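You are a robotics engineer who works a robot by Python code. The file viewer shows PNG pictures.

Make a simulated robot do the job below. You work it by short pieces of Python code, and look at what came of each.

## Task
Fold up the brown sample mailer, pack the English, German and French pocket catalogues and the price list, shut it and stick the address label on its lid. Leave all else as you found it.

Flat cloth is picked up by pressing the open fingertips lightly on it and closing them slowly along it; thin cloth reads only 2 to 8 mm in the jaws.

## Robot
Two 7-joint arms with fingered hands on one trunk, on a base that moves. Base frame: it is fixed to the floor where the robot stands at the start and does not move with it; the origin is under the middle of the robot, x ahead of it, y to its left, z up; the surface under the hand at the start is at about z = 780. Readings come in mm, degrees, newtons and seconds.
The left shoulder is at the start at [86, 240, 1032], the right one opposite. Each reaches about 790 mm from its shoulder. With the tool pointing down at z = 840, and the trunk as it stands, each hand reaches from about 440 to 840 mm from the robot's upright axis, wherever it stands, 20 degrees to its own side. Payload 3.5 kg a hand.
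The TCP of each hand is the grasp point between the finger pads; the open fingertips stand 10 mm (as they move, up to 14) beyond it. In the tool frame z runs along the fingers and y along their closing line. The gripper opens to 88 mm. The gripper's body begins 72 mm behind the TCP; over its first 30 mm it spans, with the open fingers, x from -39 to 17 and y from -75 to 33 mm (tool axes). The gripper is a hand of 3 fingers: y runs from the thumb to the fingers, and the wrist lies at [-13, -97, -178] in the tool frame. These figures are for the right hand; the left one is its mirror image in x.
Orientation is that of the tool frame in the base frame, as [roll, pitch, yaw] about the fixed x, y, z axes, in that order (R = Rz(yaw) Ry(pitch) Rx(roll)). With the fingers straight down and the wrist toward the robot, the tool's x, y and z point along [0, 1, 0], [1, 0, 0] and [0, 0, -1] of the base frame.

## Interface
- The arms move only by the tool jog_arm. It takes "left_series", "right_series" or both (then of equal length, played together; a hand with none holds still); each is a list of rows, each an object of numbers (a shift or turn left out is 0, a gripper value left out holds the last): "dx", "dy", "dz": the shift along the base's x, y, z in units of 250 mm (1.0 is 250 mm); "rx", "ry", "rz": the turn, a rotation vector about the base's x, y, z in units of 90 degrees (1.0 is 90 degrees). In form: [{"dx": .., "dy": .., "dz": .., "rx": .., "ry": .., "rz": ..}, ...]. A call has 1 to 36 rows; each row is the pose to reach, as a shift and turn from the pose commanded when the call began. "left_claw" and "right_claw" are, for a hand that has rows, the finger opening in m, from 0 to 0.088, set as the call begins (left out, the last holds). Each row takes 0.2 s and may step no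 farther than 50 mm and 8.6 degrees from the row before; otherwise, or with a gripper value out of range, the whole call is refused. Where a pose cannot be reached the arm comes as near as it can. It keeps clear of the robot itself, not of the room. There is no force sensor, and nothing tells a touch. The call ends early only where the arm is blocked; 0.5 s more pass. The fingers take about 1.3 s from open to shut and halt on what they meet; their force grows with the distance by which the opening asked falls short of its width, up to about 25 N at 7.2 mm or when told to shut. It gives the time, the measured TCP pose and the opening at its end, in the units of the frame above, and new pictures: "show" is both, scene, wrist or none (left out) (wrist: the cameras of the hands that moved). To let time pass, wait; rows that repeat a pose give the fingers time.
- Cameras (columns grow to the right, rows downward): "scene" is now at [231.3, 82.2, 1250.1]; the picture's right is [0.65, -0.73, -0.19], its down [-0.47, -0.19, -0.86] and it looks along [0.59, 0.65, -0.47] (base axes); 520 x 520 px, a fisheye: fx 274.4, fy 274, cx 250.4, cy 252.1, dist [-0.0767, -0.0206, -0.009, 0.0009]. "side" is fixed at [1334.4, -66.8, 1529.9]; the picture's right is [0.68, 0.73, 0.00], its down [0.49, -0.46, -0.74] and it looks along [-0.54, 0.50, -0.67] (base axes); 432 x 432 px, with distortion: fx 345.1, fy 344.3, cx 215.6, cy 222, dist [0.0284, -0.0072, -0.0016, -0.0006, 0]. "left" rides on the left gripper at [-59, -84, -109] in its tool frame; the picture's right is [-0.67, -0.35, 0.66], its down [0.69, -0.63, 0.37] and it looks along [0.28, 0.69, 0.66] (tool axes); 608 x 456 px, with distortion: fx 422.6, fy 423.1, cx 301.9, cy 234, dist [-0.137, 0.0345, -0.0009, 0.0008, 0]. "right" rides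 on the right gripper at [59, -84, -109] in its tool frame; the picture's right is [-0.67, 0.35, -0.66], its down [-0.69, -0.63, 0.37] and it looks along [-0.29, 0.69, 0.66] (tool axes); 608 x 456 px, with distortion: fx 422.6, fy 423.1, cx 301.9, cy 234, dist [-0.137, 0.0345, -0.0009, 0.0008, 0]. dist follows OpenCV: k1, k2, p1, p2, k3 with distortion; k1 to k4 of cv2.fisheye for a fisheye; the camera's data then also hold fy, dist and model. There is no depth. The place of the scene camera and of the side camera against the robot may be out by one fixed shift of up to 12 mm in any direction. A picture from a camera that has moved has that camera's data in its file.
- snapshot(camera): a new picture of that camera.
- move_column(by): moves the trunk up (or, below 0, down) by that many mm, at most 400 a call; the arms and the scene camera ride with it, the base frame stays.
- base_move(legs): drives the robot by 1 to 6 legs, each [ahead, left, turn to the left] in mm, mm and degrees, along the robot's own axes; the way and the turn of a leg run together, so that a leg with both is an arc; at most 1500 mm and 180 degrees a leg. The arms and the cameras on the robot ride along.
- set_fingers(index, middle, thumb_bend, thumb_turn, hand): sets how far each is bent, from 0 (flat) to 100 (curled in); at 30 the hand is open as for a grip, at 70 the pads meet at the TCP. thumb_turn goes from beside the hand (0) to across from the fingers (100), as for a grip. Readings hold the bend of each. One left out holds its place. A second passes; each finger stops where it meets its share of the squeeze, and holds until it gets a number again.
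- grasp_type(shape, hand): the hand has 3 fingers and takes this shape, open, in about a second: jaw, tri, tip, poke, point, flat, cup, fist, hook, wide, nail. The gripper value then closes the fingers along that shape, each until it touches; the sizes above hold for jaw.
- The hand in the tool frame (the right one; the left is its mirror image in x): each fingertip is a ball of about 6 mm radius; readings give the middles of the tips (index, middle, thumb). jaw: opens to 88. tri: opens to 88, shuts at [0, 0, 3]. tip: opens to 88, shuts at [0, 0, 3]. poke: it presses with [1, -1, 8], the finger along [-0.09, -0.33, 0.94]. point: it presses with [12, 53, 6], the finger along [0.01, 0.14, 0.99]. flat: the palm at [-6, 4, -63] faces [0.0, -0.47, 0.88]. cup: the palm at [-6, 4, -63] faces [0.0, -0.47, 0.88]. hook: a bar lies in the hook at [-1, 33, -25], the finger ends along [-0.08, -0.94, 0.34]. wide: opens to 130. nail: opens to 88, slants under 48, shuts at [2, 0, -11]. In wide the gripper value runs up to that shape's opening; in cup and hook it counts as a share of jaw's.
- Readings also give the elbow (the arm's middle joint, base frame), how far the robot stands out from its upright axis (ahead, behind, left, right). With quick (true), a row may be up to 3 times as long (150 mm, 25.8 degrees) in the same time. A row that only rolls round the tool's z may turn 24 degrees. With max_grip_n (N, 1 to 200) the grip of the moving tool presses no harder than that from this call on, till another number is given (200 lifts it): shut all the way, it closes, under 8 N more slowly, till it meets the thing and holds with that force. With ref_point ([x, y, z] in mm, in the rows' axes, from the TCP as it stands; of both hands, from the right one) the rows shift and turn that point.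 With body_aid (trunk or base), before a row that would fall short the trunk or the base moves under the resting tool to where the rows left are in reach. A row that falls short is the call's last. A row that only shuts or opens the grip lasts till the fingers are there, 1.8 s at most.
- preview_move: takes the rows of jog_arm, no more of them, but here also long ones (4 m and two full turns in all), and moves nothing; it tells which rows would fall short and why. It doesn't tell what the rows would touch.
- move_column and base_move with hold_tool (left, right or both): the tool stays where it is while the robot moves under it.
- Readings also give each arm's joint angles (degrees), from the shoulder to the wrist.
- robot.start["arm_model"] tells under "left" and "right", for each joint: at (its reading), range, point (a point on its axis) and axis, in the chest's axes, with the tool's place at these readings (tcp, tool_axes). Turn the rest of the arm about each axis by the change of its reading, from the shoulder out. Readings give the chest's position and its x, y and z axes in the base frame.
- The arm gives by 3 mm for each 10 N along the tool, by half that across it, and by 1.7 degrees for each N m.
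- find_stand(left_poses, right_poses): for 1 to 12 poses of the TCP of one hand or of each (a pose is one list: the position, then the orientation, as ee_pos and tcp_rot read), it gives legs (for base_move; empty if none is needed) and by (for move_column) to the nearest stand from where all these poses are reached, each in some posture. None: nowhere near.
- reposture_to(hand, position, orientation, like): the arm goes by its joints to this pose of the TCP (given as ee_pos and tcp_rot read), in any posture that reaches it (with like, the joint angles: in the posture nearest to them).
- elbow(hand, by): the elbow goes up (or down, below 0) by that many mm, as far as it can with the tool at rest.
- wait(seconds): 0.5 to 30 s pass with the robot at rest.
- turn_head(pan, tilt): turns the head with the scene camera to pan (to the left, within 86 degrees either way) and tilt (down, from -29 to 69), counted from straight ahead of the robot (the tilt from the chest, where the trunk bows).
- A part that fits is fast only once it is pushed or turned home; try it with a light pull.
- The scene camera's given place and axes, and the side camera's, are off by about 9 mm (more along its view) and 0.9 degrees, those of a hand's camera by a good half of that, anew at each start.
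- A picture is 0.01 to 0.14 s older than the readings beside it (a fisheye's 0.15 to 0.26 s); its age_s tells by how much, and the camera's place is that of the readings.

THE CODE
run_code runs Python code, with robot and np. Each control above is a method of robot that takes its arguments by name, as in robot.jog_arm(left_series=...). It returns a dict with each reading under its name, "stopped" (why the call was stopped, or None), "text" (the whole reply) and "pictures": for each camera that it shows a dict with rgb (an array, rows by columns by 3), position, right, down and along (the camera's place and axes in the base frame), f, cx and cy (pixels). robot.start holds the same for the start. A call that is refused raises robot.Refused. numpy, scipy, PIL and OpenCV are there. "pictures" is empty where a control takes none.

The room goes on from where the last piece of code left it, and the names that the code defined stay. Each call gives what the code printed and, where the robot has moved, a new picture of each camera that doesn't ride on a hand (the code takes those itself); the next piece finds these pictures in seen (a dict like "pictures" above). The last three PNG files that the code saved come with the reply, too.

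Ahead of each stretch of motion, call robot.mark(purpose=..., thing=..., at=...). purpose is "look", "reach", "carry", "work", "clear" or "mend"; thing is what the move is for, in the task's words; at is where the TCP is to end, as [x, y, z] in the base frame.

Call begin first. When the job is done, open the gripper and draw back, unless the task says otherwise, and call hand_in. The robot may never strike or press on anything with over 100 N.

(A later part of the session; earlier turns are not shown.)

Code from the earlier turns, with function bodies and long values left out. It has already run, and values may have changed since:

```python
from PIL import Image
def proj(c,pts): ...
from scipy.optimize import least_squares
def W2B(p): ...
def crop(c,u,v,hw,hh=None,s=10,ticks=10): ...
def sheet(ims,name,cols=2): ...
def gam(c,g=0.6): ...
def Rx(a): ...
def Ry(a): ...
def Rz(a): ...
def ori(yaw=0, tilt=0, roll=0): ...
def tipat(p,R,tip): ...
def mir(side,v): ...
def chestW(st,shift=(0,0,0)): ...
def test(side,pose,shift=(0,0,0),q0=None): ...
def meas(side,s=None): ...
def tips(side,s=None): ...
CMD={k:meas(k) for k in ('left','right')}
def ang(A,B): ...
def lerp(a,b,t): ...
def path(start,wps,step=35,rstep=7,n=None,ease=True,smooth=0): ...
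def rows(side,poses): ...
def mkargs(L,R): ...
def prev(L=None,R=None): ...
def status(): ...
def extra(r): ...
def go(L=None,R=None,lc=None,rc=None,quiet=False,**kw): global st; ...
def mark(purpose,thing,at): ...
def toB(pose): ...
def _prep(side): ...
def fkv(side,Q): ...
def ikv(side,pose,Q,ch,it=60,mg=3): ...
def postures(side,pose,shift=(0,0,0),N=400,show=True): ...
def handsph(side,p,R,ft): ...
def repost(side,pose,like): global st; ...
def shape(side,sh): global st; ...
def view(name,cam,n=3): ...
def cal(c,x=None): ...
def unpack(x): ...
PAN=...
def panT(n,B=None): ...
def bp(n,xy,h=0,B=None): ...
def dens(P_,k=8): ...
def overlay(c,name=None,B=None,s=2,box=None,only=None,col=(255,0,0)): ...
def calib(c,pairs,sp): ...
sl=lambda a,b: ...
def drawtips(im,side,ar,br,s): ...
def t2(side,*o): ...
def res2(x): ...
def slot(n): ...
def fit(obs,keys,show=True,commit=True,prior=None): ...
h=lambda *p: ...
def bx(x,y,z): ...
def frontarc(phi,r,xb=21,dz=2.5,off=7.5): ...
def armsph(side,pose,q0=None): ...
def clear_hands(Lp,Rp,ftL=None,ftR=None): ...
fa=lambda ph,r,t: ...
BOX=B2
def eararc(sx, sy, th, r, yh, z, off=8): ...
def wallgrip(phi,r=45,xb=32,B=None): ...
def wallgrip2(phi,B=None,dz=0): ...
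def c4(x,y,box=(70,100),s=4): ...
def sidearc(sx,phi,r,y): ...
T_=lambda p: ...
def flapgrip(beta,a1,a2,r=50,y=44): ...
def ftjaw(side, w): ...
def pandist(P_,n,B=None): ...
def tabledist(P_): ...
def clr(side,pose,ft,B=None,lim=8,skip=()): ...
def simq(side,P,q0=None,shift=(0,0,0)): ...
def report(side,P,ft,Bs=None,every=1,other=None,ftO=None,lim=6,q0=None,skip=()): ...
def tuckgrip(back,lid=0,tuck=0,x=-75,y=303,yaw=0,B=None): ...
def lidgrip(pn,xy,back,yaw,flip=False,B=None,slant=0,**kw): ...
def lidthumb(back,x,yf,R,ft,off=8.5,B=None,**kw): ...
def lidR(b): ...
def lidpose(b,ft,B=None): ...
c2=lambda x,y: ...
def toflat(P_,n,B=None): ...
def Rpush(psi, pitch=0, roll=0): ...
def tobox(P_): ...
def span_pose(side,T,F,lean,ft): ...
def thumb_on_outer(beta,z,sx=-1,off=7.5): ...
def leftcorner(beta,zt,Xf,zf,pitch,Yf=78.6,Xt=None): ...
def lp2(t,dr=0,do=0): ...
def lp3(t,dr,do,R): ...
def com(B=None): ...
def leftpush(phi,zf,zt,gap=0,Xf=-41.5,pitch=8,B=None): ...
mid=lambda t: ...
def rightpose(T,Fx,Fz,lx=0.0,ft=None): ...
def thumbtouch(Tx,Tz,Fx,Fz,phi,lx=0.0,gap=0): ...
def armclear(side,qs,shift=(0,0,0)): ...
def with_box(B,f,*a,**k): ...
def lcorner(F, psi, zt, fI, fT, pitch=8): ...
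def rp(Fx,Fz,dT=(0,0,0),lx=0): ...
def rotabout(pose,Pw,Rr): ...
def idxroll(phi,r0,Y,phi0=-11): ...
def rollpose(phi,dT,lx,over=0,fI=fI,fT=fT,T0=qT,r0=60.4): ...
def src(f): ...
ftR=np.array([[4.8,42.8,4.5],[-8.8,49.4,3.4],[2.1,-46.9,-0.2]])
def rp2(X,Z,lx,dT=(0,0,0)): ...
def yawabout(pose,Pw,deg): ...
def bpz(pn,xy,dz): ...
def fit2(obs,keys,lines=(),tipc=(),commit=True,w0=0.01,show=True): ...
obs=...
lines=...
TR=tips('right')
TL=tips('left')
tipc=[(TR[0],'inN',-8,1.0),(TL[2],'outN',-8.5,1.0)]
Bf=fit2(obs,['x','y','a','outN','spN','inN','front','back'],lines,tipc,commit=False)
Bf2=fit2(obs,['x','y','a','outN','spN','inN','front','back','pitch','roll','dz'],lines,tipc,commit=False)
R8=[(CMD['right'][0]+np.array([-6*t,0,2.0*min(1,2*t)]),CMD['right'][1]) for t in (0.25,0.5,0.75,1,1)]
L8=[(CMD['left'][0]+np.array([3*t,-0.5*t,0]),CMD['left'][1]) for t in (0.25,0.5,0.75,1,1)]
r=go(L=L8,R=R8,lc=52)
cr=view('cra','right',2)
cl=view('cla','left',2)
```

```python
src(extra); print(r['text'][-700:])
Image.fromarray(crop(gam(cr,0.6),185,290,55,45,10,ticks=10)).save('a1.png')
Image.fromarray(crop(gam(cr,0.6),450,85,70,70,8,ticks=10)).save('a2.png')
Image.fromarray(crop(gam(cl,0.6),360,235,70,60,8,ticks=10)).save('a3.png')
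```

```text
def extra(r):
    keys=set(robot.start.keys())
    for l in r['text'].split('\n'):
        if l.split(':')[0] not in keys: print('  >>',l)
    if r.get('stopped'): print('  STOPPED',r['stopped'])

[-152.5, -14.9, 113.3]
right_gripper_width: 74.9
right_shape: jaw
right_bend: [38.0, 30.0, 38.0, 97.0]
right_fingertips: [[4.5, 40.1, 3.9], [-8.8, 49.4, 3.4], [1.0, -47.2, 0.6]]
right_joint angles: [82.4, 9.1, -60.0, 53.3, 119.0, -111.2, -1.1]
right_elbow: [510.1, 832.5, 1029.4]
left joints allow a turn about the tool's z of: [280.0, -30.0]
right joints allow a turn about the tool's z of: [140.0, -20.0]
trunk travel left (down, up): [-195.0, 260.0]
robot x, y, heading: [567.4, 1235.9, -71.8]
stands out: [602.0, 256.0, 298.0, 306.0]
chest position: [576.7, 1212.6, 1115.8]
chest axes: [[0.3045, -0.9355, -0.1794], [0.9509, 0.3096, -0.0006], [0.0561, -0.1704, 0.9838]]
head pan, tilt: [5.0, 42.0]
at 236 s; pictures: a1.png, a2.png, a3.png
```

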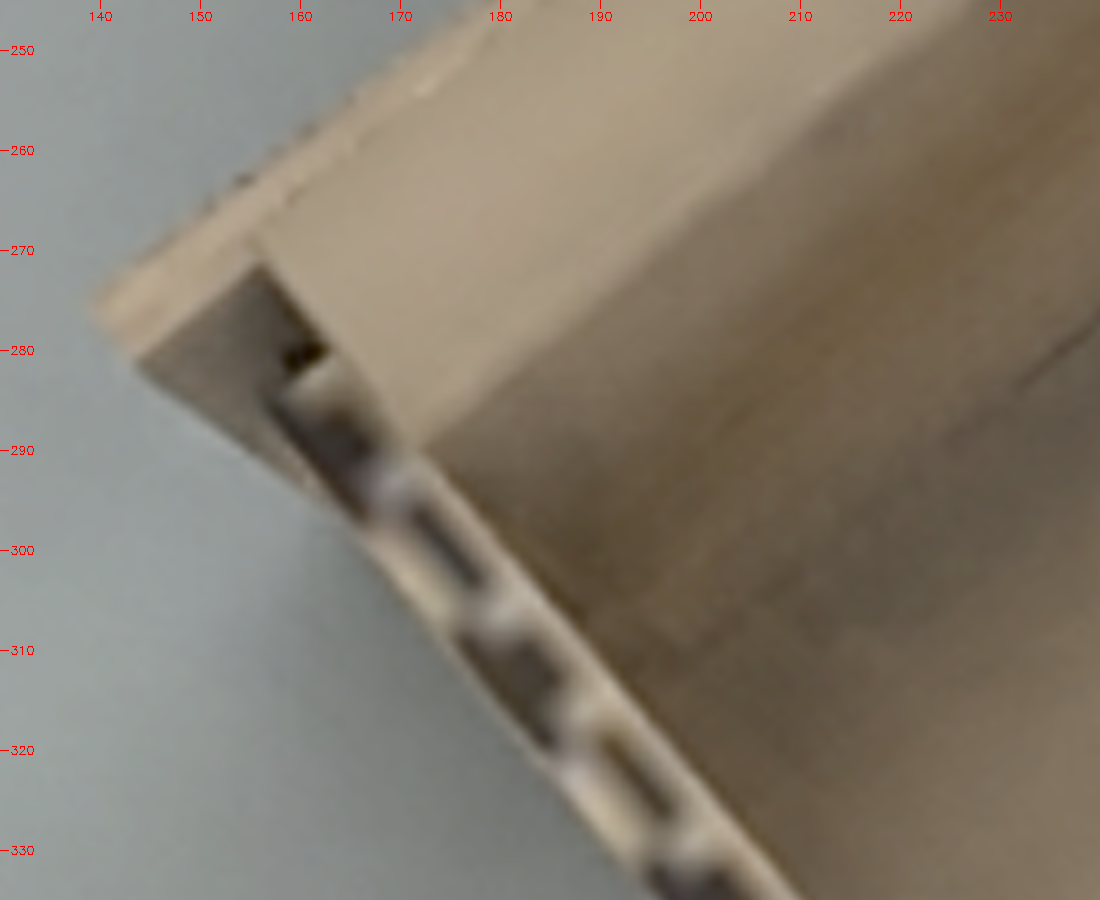

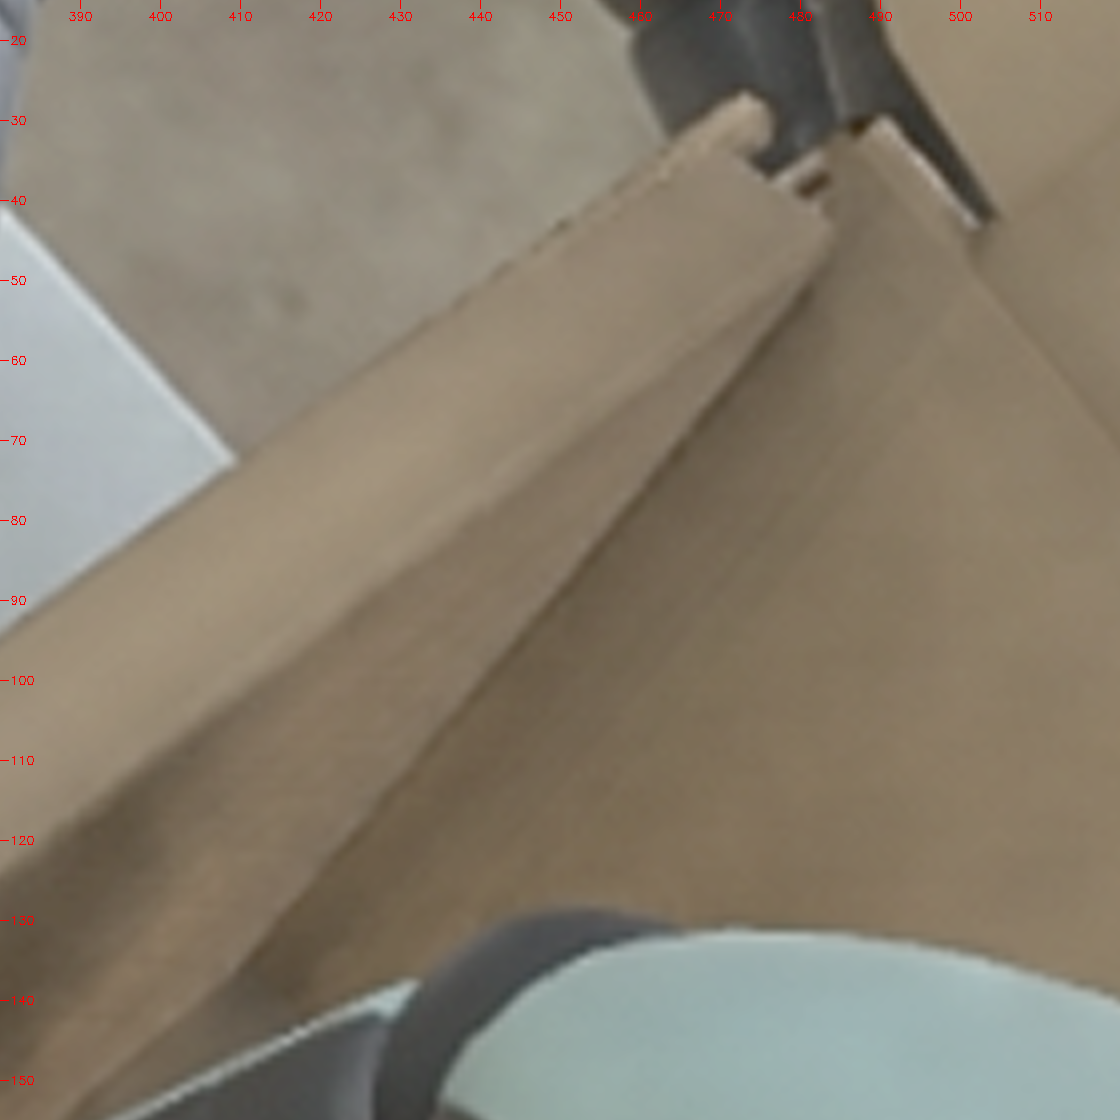

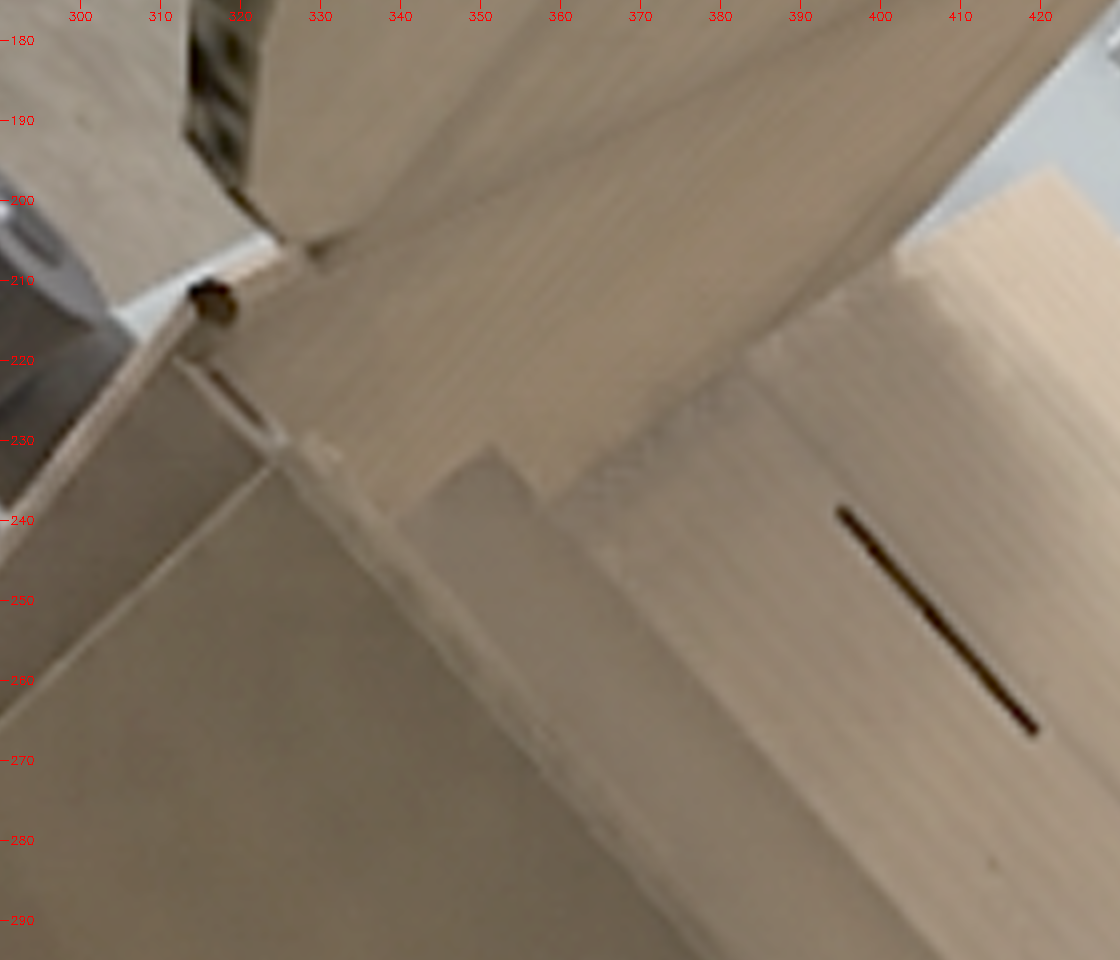

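```python
obsR=[(cr,('outN',(-179.7,-72.5),-1),(141.5,278.5)),(cr,('spN',(-186.2,-68),-1.5),(172,289)),(cr,('front',(-108.2,-140.5),-1),(160,282)),
(cr,('outN',(-179.7,72.5),-1),(474,29.5)),(cr,('spN',(-186.2,68),-1.5),(483.5,44)),(cr,('back',(-108.2,141.3),-1),(489.5,31)),(cr,('back',(-99.5,141.3),-1),(503,43.5)),
(cr,('inN',(-254.2,-66),-2),(198,311)),(cr,('inN',(-256.7,-48),-2),(231.5,284)),(cr,('inN',(-256.7,-28),-2),(268,254)),(cr,('inN',(-254.2,66),-2),(409,137))]
obsL=[(cl,('back',(-108.2,141.3),-1),(316.5,212.5)),(cl,('outN',(-179.7,72.5),-1.5),(325,232)),(cl,('spN',(-186.2,68),-2),(351.5,230.5)),
(cl,('base',(104.3,53),0),(395,238.5)),(cl,('base',(104.3,23),0),(419.5,266.5))]
linesL=[(cl,('outN',(-109.7,-72.5),(-109.7,72.5),-2),h(545,862)),(cl,('outN',(-109.7,-72.5),(-109.7,72.5),-2),h(583,908))]
def foot(B_):
    T=np.linalg.inv(panT('base',B_))
    print('   hinge/foot/tab mid-plane',(bp('inN',np.array([[-186.2,0],[-254.2,0],[-256.7,0]]),-1,B_)@T[:3,:3].T+T[:3,3]).round(1).tolist())
TR=tips('right'); TL=tips('left')
tipc=[(TR[0],'inN',-8,1.0),(TL[2],'outN',-8.5,1.0)]
K_=['x','y','a','outN','spN','inN','front','back']
foot(fit2(obsR+obsL,K_,linesL,tipc,commit=False))
foot(fit2(obsR,K_,commit=False))
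foot(fit2(obsR,K_+['dz','roll'],commit=False))
foot(fit2(obsR+obsL,K_+['dz','roll','pitch'],linesL,tipc,commit=False))
fit2(obsL,['x','y','a','outN','spN','back'],linesL,commit=False)
```

```text
{'x': -31.9, 'y': 30.5, 'a': -3.1, 'outN': 89.1, 'spN': 73.6, 'inN': 101.4, 'front': 91.6, 'back': 83.6} resid [[1.0, 1.7], [-1.9, -2.6], [-1.2, -1.5], [-2.9, 2.7], [-4.8, 1.5], [-5.2, 0.1], [-4.1, 4.7], [-0.2, 0.2], [-0.3, 0.4], [-1.8, 1.3], [-2.7, 1.5], [-1.7, -5.0], [1.2, -6.1], [-0.2, -4.1], [-2.7, -0.9], [-2.2, -0.6]] [-3.2, -3.5, 2.3, 1.2]
   hinge/foot/tab mid-plane [[-104.6, 0.0, 70.9], [-97.6, 0.0, 3.3], [-97.3, 0.0, 0.8]]
{'x': -31.4, 'y': 30.8, 'a': -3.2, 'outN': 89.0, 'spN': 69.1, 'inN': 106.0, 'front': 91.3, 'back': 81.1} resid [[3.1, 1.6], [-0.4, -3.4], [-0.3, -0.4], [-1.7, 3.0], [-3.1, 0.7], [-0.2, -2.0], [0.7, 2.4], [0.7, -0.4], [0.6, -0.2], [-0.8, 0.7], [-1.6, 0.9]] []
   hinge/foot/tab mid-plane [[-104.8, 0.0, 71.4], [-97.9, 0.0, 3.8], [-97.7, 0.0, 1.3]]
{'x': -31.2, 'y': 30.7, 'a': -3.1, 'outN': 88.8, 'spN': 80.2, 'inN': 95.4, 'front': 91.6, 'back': 83.8, 'dz': 2.1, 'roll': 0.2} resid [[0.9, 1.7], [-0.7, -1.6], [-0.2, -0.3], [1.3, -0.5], [-1.1, -0.0], [-0.4, -2.2], [0.8, 2.6], [0.4, -0.1], [0.5, -0.1], [-0.7, 0.6], [-0.8, 0.2]] []
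   hinge/foot/tab mid-plane [[-104.8, 0.0, 70.2], [-98.2, 0.0, 2.6], [-97.9, 0.0, 0.1]]
{'x': -31.7, 'y': 31.1, 'a': -3.3, 'outN': 89.0, 'spN': 75.3, 'inN': 99.8, 'front': 91.8, 'back': 83.5, 'dz': -0.8, 'roll': 1.0, 'pitch': -0.2} resid [[0.6, 2.0], [-2.9, -2.1], [-1.1, -1.5], [-3.1, 2.8], [-5.3, 2.2], [-4.7, 0.0], [-3.6, 4.6], [1.2, -1.3], [0.9, -0.8], [-0.9, 0.5], [-1.5, 1.0], [-0.8, -5.4], [2.1, -5.7], [0.4, -3.1], [-2.4, -1.7], [-2.5, -1.0]] [-2.6, -2.5, 2.1, 1.3]
   hinge/foot/tab mid-plane [[-104.6, 0.0, 70.7], [-97.7, 0.0, 3.1], [-97.4, 0.0, 0.6]]
{'x': -33.4, 'y': 29.1, 'a': -3.2, 'outN': 87.7, 'spN': 67.4, 'back': 83.9} resid [[0.1, -0.1], [-0.2, -0.3], [0.3, 0.3], [-1.7, 1.1], [-1.2, 1.5]] [-0.2, -0.5]
at 236 s; pictures: none, as the robot has not moved
```

```python
BOX.update(fit2(obsR+obsL,K_,linesL,tipc,commit=False,show=False))
Tw=CMD['right'][0]+CMD['right'][1]@ftR[2]
R9=[]
for t in (0.3,0.6,0.85,1,1):
    p=yawabout(CMD['right'],Tw,2.5*t); R9.append((p[0]+np.array([-2.5*t,1.0*t,1.0*t]),p[1]))
L9=[(CMD['left'][0]+np.array([4*t,-1.0*t,-1.0*t]),CMD['left'][1]) for t in (0.3,0.6,0.85,1,1)]
mark('work','inner side wall of the mailer',R9[-1][0])
r=go(L=L9,R=R9)
print(r['stopped'], (tobox(tips('right')[0])-tobox(tips('left')[2])).round(1))
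cr=view('cra','right',2); cl=view('cla','left',2); c5=view('c5a','scene',1); c3=view('c3a','side',1)
Image.fromarray(crop(gam(cr,0.7),304,228,304,228,2,ticks=50)).save('a1.png')
Image.fromarray(crop(gam(cl,0.7),304,228,304,228,2,ticks=50)).save('a2.png')
Image.fromarray(crop(gam(cr,0.55),250,250,110,100,5,ticks=20)).save('a3.png')
```

```text
>> left joints allow a turn about the tool's z of: [280.0, -30.0]
  >> right joints allow a turn about the tool's z of: [140.0, -20.0]
left tcp [-117.8   93.4  821. ] off [-7.4  0.7  0.7] ang 1.8 w 65.7 q [ -6.   2. -12. 120.  -3. -31. 111.] elbow [-597.  188.  817.]
    tips [[-92.6, 115.4, 818.2], [-95.5, 117.2, 805.4], [-146.2, 58.6, 826.3]] tool [[-3.8, 33.1, 4.0], [9.2, 34.9, 2.5], [2.6, -45.1, 2.0]] [45.0, 43.0, 38.0, 100.0]
right tcp [-115.6   -5.7  820.8] off [ 7.4 -3.1  0.6] ang 2.7 w 75.1 q [  82.    9.  -60.   54.  119. -112.   -2.] elbow [-224. -231. 1023.]
    tips [[-130.2, 26.2, 800.5], [-119.6, 36.2, 793.4], [-103.4, -47.3, 843.7]] tool [[4.5, 40.1, 3.9], [-8.8, 49.4, 3.4], [-0.3, -49.0, -1.0]] [38.0, 30.0, 38.0, 97.0]
None [ 17.7 -31.5 -25.8]
at 238 s; pictures: scene, side, a1.png, a2.png, a3.png
```

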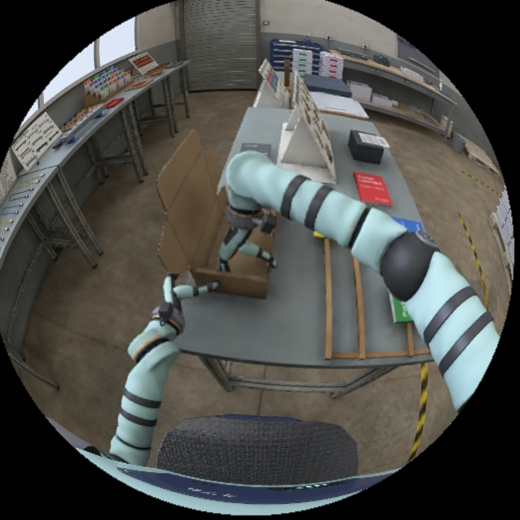

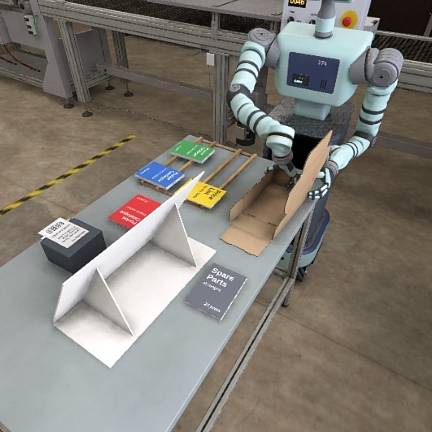

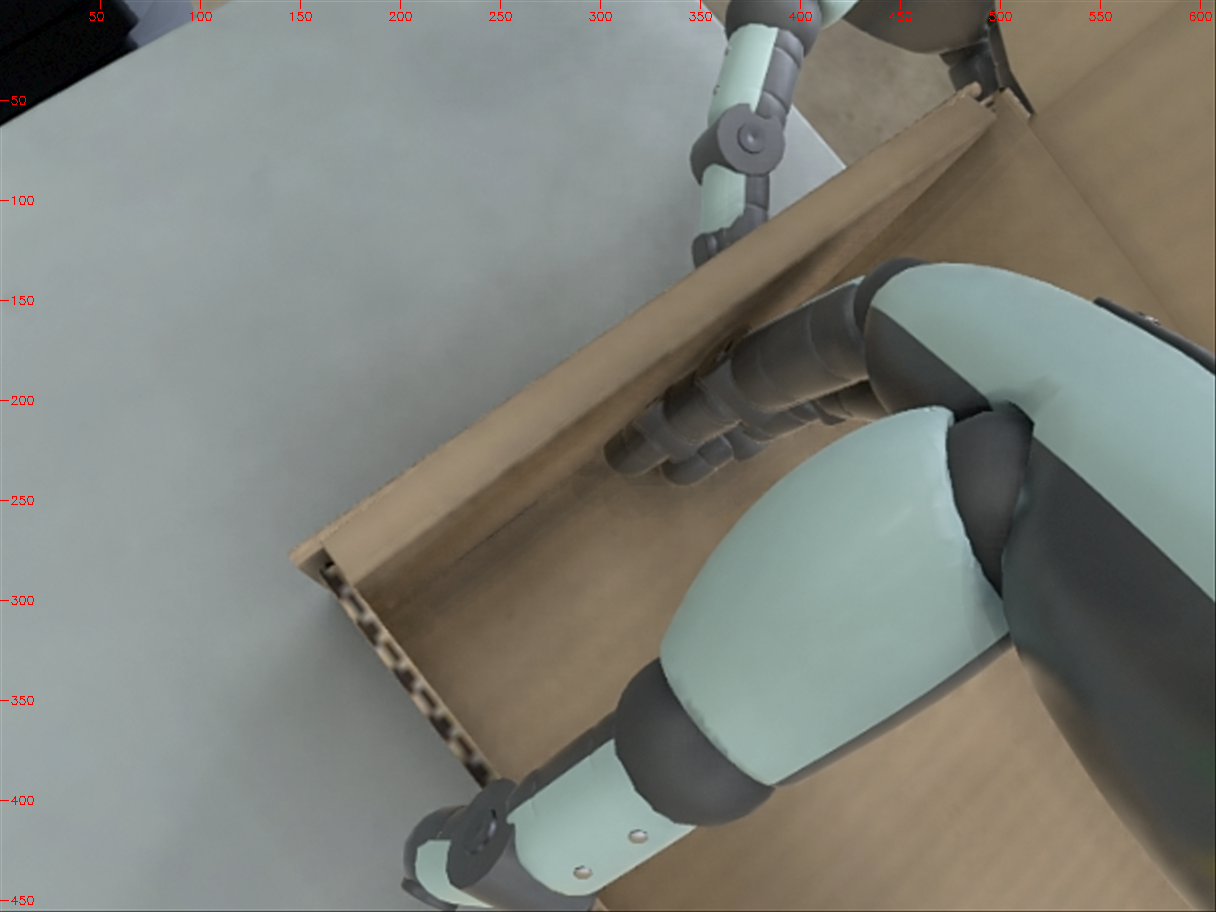

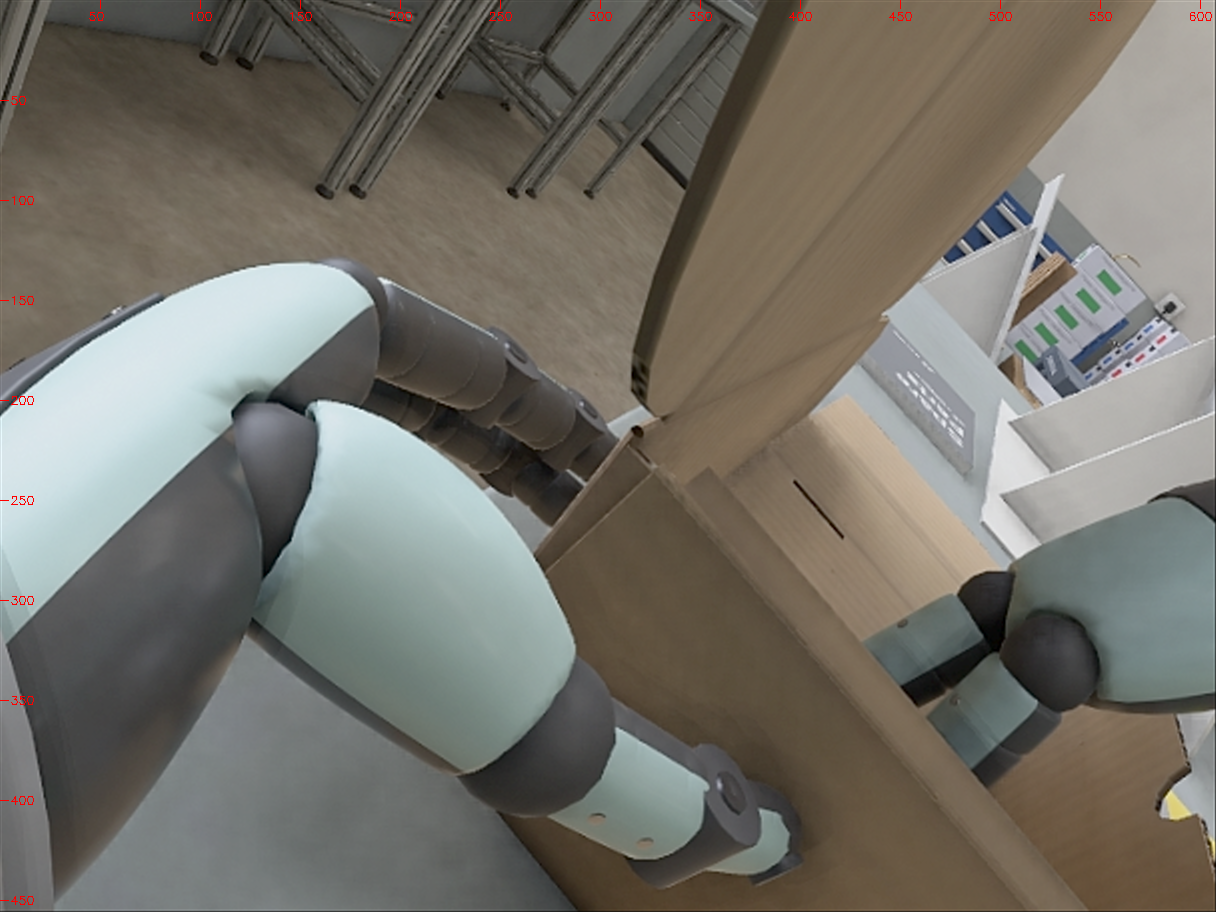

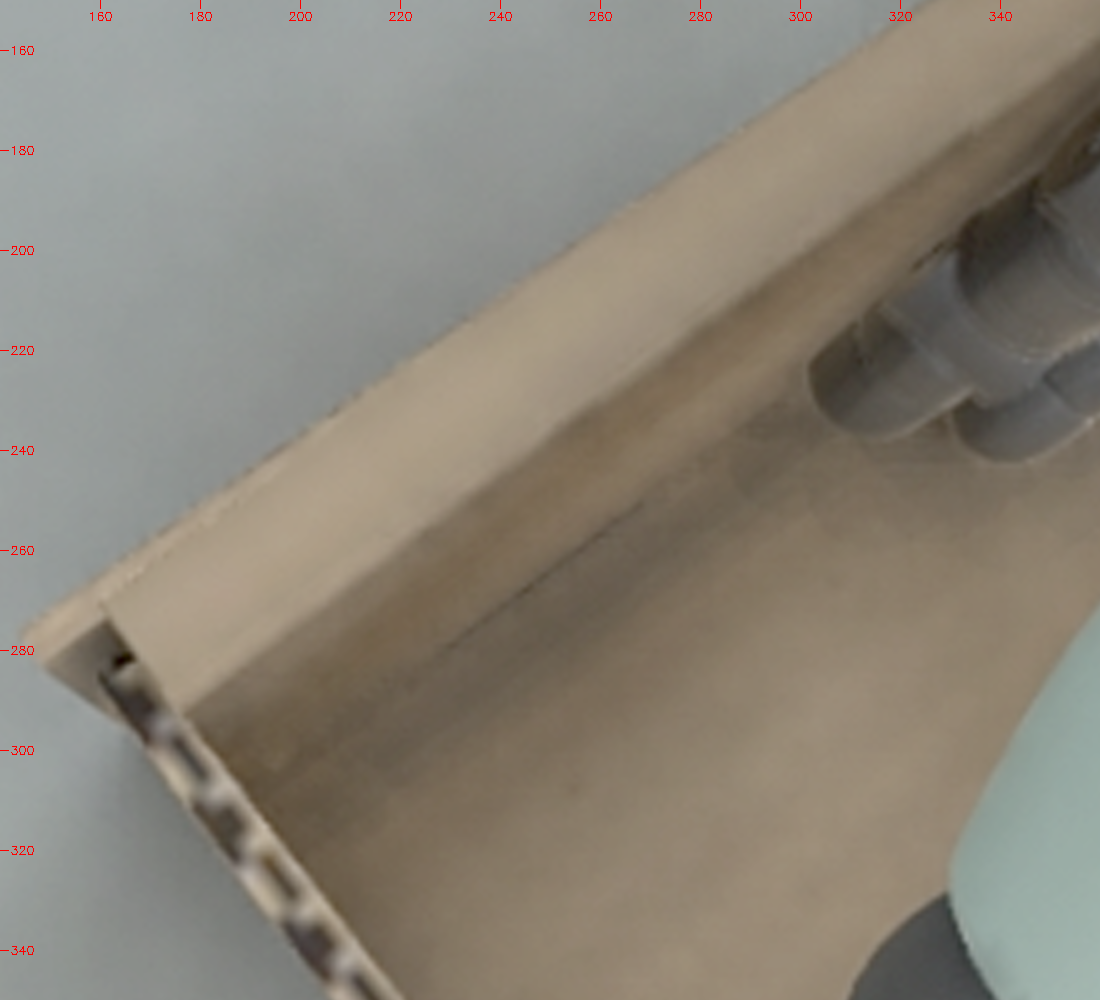

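```python
Image.fromarray(crop(gam(cr,0.6),190,290,55,45,10,ticks=10)).save('a1.png')
Image.fromarray(crop(gam(cr,0.6),465,95,70,70,8,ticks=10)).save('a2.png')
Image.fromarray(crop(gam(cl,0.6),365,235,70,60,8,ticks=10)).save('a3.png')
```

```text
at 238 s; pictures: a1.png, a2.png, a3.png
```

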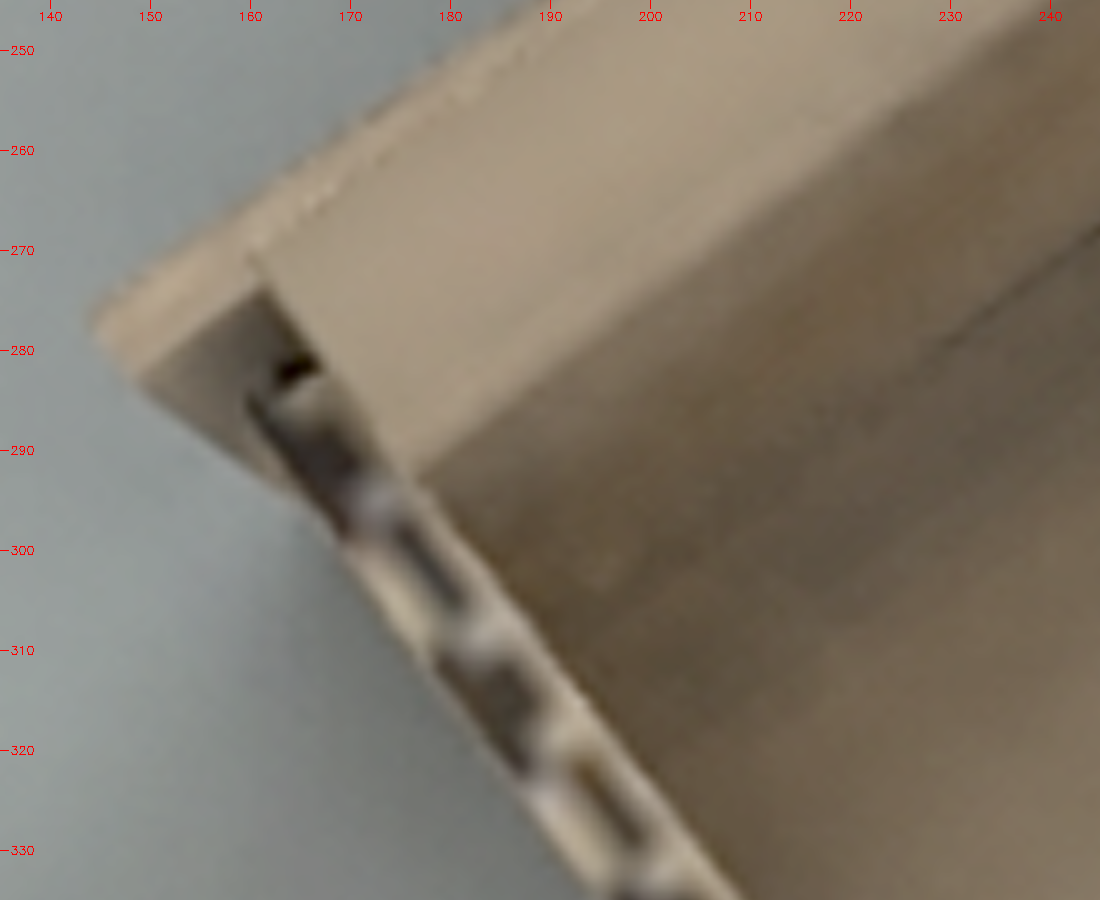

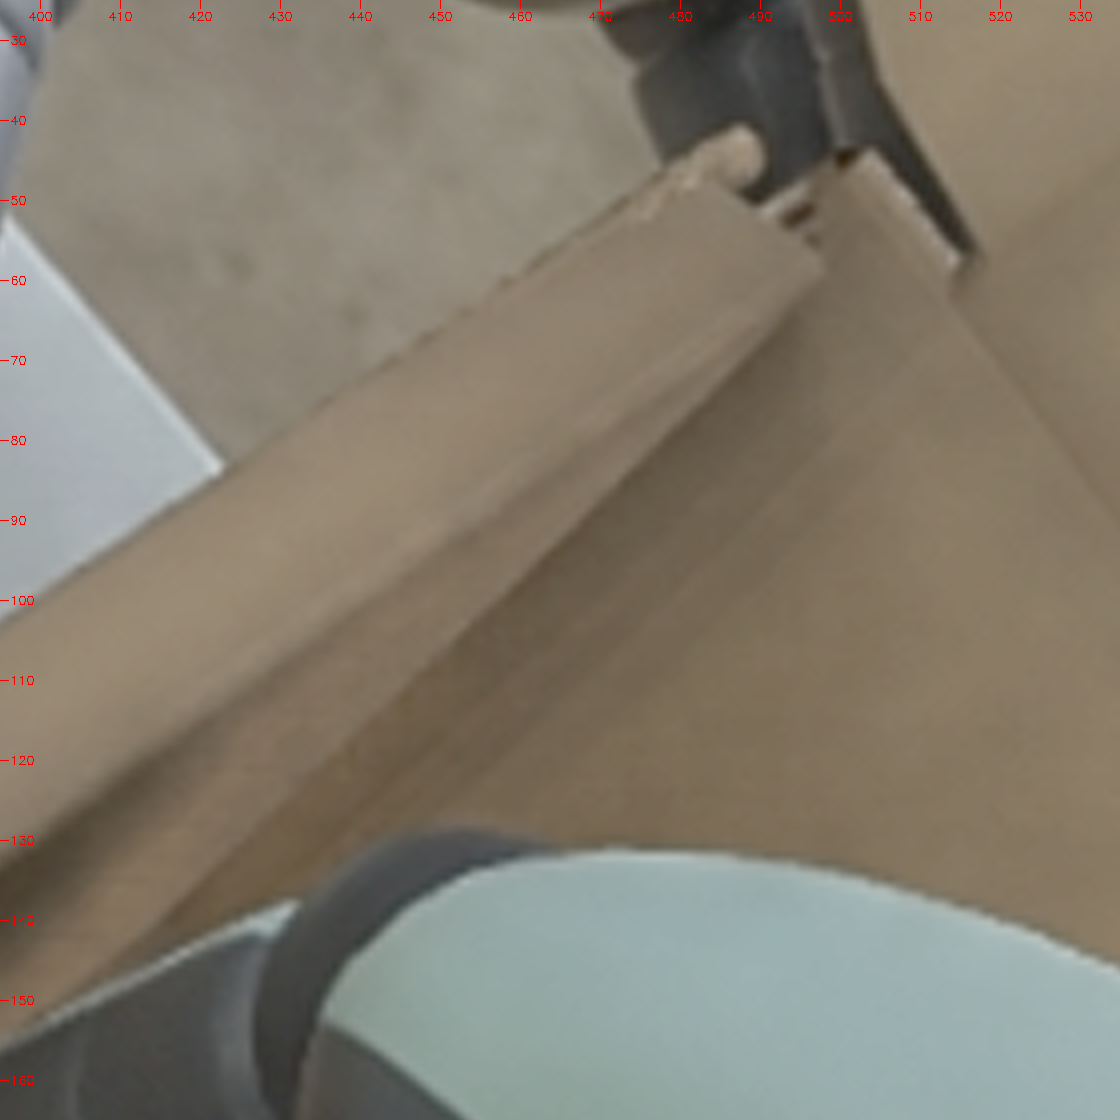

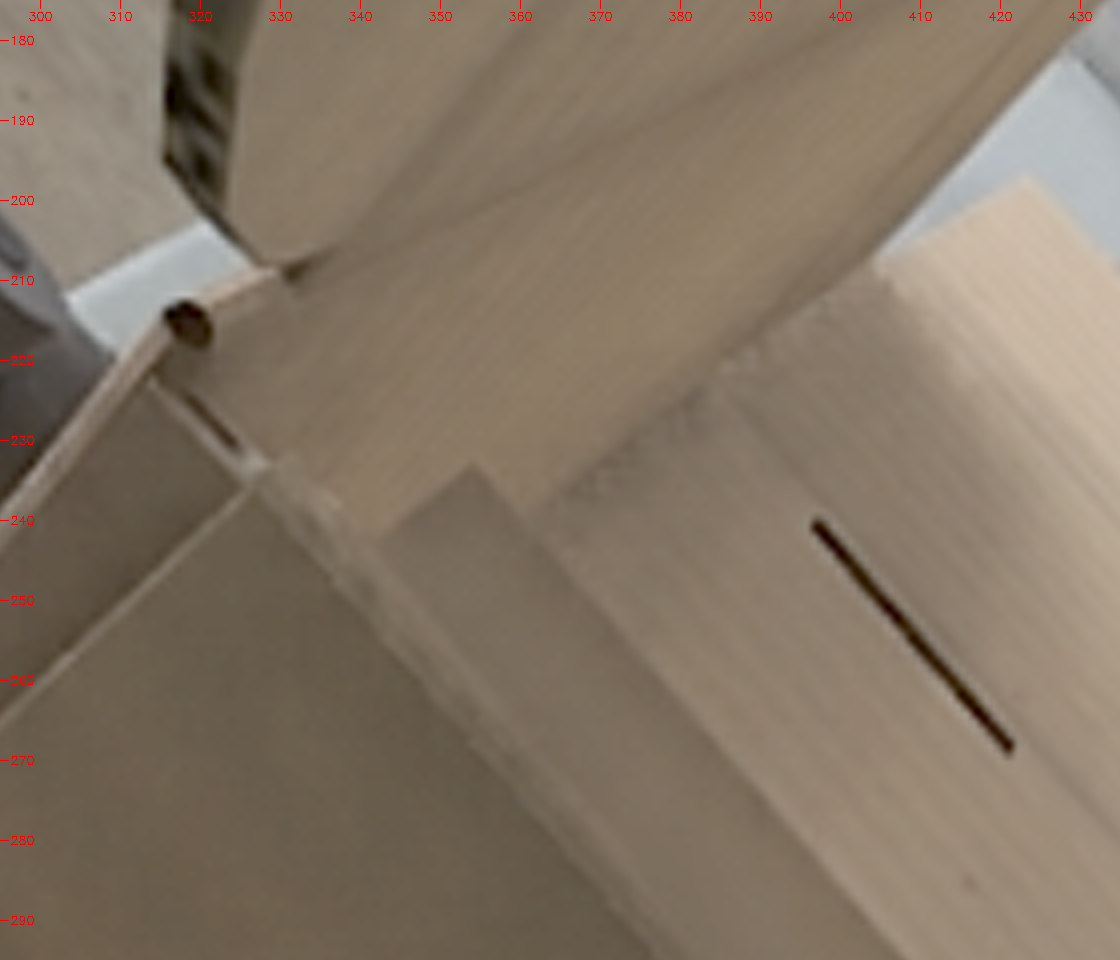

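```python
obsR=[(cr,('outN',(-179.7,-72.5),-1),(146.5,279.5)),(cr,('spN',(-186.2,-68),-1.5),(176,292)),(cr,('front',(-108.2,-140.5),-1),(163.5,283.5)),
(cr,('outN',(-179.7,72.5),-1),(487.5,44)),(cr,('spN',(-186.2,68),-1.5),(497,58)),(cr,('back',(-108.2,141.3),-1),(502.5,45)),(cr,('back',(-99.5,141.3),-1),(515.5,58.5)),
(cr,('inN',(-254.2,-66),-2),(195,305)),(cr,('inN',(-256.7,-48),-2),(229,280)),(cr,('inN',(-256.7,-28),-2),(268.5,250.5))]
linesR=[(cr,('inN',(-186.2,68),(-254.2,66),-2),(420,137)),(cr,('inN',(-186.2,68),(-254.2,66),-2),(450,106))]
obsL=[(cl,('back',(-108.2,141.3),-1),(318.5,215.5)),(cl,('outN',(-179.7,72.5),-1.5),(327,234.5)),(cl,('spN',(-186.2,68),-2),(354,233)),
(cl,('base',(104.3,53),0),(397,240.5)),(cl,('base',(104.3,23),0),(421.5,268.5))]
linesL=[(cl,('outN',(-109.7,-72.5),(-109.7,72.5),-2),h(537,862)),(cl,('outN',(-109.7,-72.5),(-109.7,72.5),-2),h(577,908))]
foot(fit2(obsR+obsL,K_,linesL+linesR,commit=False))
foot(fit2(obsR,K_,linesR,commit=False))
foot(fit2(obsR,K_+['dz','roll'],linesR,commit=False))
foot(fit2(obsR+obsL,K_+['dz','roll','pitch'],linesL+linesR,commit=False))
fit2(obsL,['x','y','a','outN','spN','back'],linesL,commit=False)
```

```text
{'x': -33.7, 'y': 28.4, 'a': -4.0, 'outN': 89.3, 'spN': 75.6, 'inN': 102.1, 'front': 91.7, 'back': 84.1} resid [[-0.3, 2.1], [-2.3, -2.5], [-1.5, -2.1], [-3.1, 2.4], [-5.7, 2.7], [-6.0, 0.6], [-5.0, 4.8], [-0.6, 1.3], [-0.3, 1.0], [-3.6, 3.2], [-1.1, -6.6], [1.1, -8.2], [-0.6, -5.7], [-2.5, -2.3], [-1.9, -1.6]] [-3.5, -2.8, -1.8, -0.5]
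   hinge/foot/tab mid-plane [[-104.2, 0.0, 70.7], [-100.8, 0.0, 2.8], [-100.6, 0.0, 0.3]]
{'x': -33.2, 'y': 29.0, 'a': -4.0, 'outN': 89.3, 'spN': 68.7, 'inN': 109.2, 'front': 91.1, 'back': 81.3} resid [[2.9, 1.9], [0.0, -3.9], [-0.4, -0.5], [-1.3, 2.6], [-3.2, 1.2], [-0.1, -1.7], [0.7, 2.3], [0.7, 0.1], [1.1, -0.2], [-2.2, 2.0]] [-1.6, -0.1]
   hinge/foot/tab mid-plane [[-104.6, -0.0, 71.4], [-101.3, -0.0, 3.5], [-101.2, -0.0, 1.0]]
{'x': -33.0, 'y': 29.0, 'a': -4.0, 'outN': 89.0, 'spN': 78.0, 'inN': 100.4, 'front': 91.5, 'back': 83.8, 'dz': 1.8, 'roll': 0.4} resid [[0.8, 2.1], [-0.6, -2.2], [-0.3, -0.4], [1.6, -0.6], [-1.2, 0.3], [-0.3, -1.9], [0.8, 2.5], [0.7, 0.0], [1.2, -0.4], [-1.9, 1.7]] [-1.4, 0.2]
   hinge/foot/tab mid-plane [[-104.5, 0.0, 70.4], [-101.5, 0.0, 2.5], [-101.4, 0.0, 0.0]]
{'x': -33.5, 'y': 29.1, 'a': -4.2, 'outN': 89.2, 'spN': 75.2, 'inN': 102.6, 'front': 91.9, 'back': 83.8, 'dz': -1.2, 'roll': 1.1, 'pitch': -0.1} resid [[-0.6, 2.4], [-3.5, -2.3], [-1.2, -1.7], [-3.4, 2.9], [-6.3, 3.3], [-5.5, 1.0], [-4.6, 5.2], [1.1, -0.5], [1.1, -0.3], [-2.5, 2.3], [-0.7, -7.0], [1.7, -7.5], [0.0, -4.7], [-2.7, -2.8], [-2.8, -1.7]] [-2.4, -1.3, -1.2, -0.2]
   hinge/foot/tab mid-plane [[-104.4, 0.0, 70.7], [-100.9, -0.0, 2.8], [-100.8, -0.0, 0.3]]
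{'x': -35.4, 'y': 26.6, 'a': -4.1, 'outN': 87.5, 'spN': 68.4, 'back': 84.1} resid [[0.9, -0.9], [-0.2, -0.2], [0.4, 0.4], [-1.2, 0.1], [-0.6, 1.0]] [-0.1, 0.6]
at 238 s; pictures: none, as the robot has not moved
```

```python
BOX.update(fit2(obsR+obsL,K_,linesL+linesR,commit=False,show=False))
Tw=CMD['right'][0]+CMD['right'][1]@ftR[2]
R10=[]
for t in (0.35,0.7,1,1):
    p=yawabout(CMD['right'],Tw,1.5*t); R10.append((p[0]+np.array([-1.0*t,1.0*t,0]),p[1]))
L10=[(CMD['left'][0]+np.array([3*t,-1.0*t,0]),CMD['left'][1]) for t in (0.35,0.7,1,1)]
mark('work','inner side wall of the mailer',R10[-1][0])
r=go(L=L10,R=R10)
print(r['stopped'], (tobox(tips('right')[0])-tobox(tips('left')[2])).round(1))
cr=view('cra','right',2); cl=view('cla','left',2); c5=view('c5a','scene',1); c3=view('c3a','side',1)
Image.fromarray(crop(gam(cr,0.7),304,228,304,228,2,ticks=50)).save('a1.png')
Image.fromarray(crop(gam(cl,0.6),365,235,70,60,8,ticks=10)).save('a2.png')
Image.fromarray(crop(gam(cr,0.55),230,270,90,70,6,ticks=10)).save('a3.png')
```

```text
>> left joints allow a turn about the tool's z of: [280.0, -30.0]
  >> right joints allow a turn about the tool's z of: [140.0, -20.0]
left tcp [-115.7   92.4  823.5] off [-8.3  0.7  3.2] ang 2.0 w 66.3 q [ -6.   3. -12. 120.  -2. -31. 111.] elbow [-592.  189.  815.]
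    tips [[-90.4, 114.2, 820.8], [-93.2, 116.1, 808.0], [-146.3, 57.5, 827.3]] tool [[-3.8, 33.1, 4.0], [9.2, 34.9, 2.5], [4.4, -46.3, 0.8]] [45.0, 43.0, 38.0, 100.0]
right tcp [-116.1   -6.7  819.9] off [ 9.  -4.8 -0.3] ang 3.0 w 75.3 q [  82.    9.  -60.   55.  119. -112.   -2.] elbow [-224. -231. 1023.]
    tips [[-131.6, 24.1, 799.5], [-121.0, 35.1, 792.4], [-104.2, -49.0, 843.0]] tool [[4.8, 39.5, 4.3], [-8.8, 49.4, 3.4], [1.0, -49.6, -0.4]] [39.0, 30.0, 38.0, 96.0]
None [ 17.1 -32.3 -27.8]
at 241 s; pictures: scene, side, a1.png, a2.png, a3.png
```

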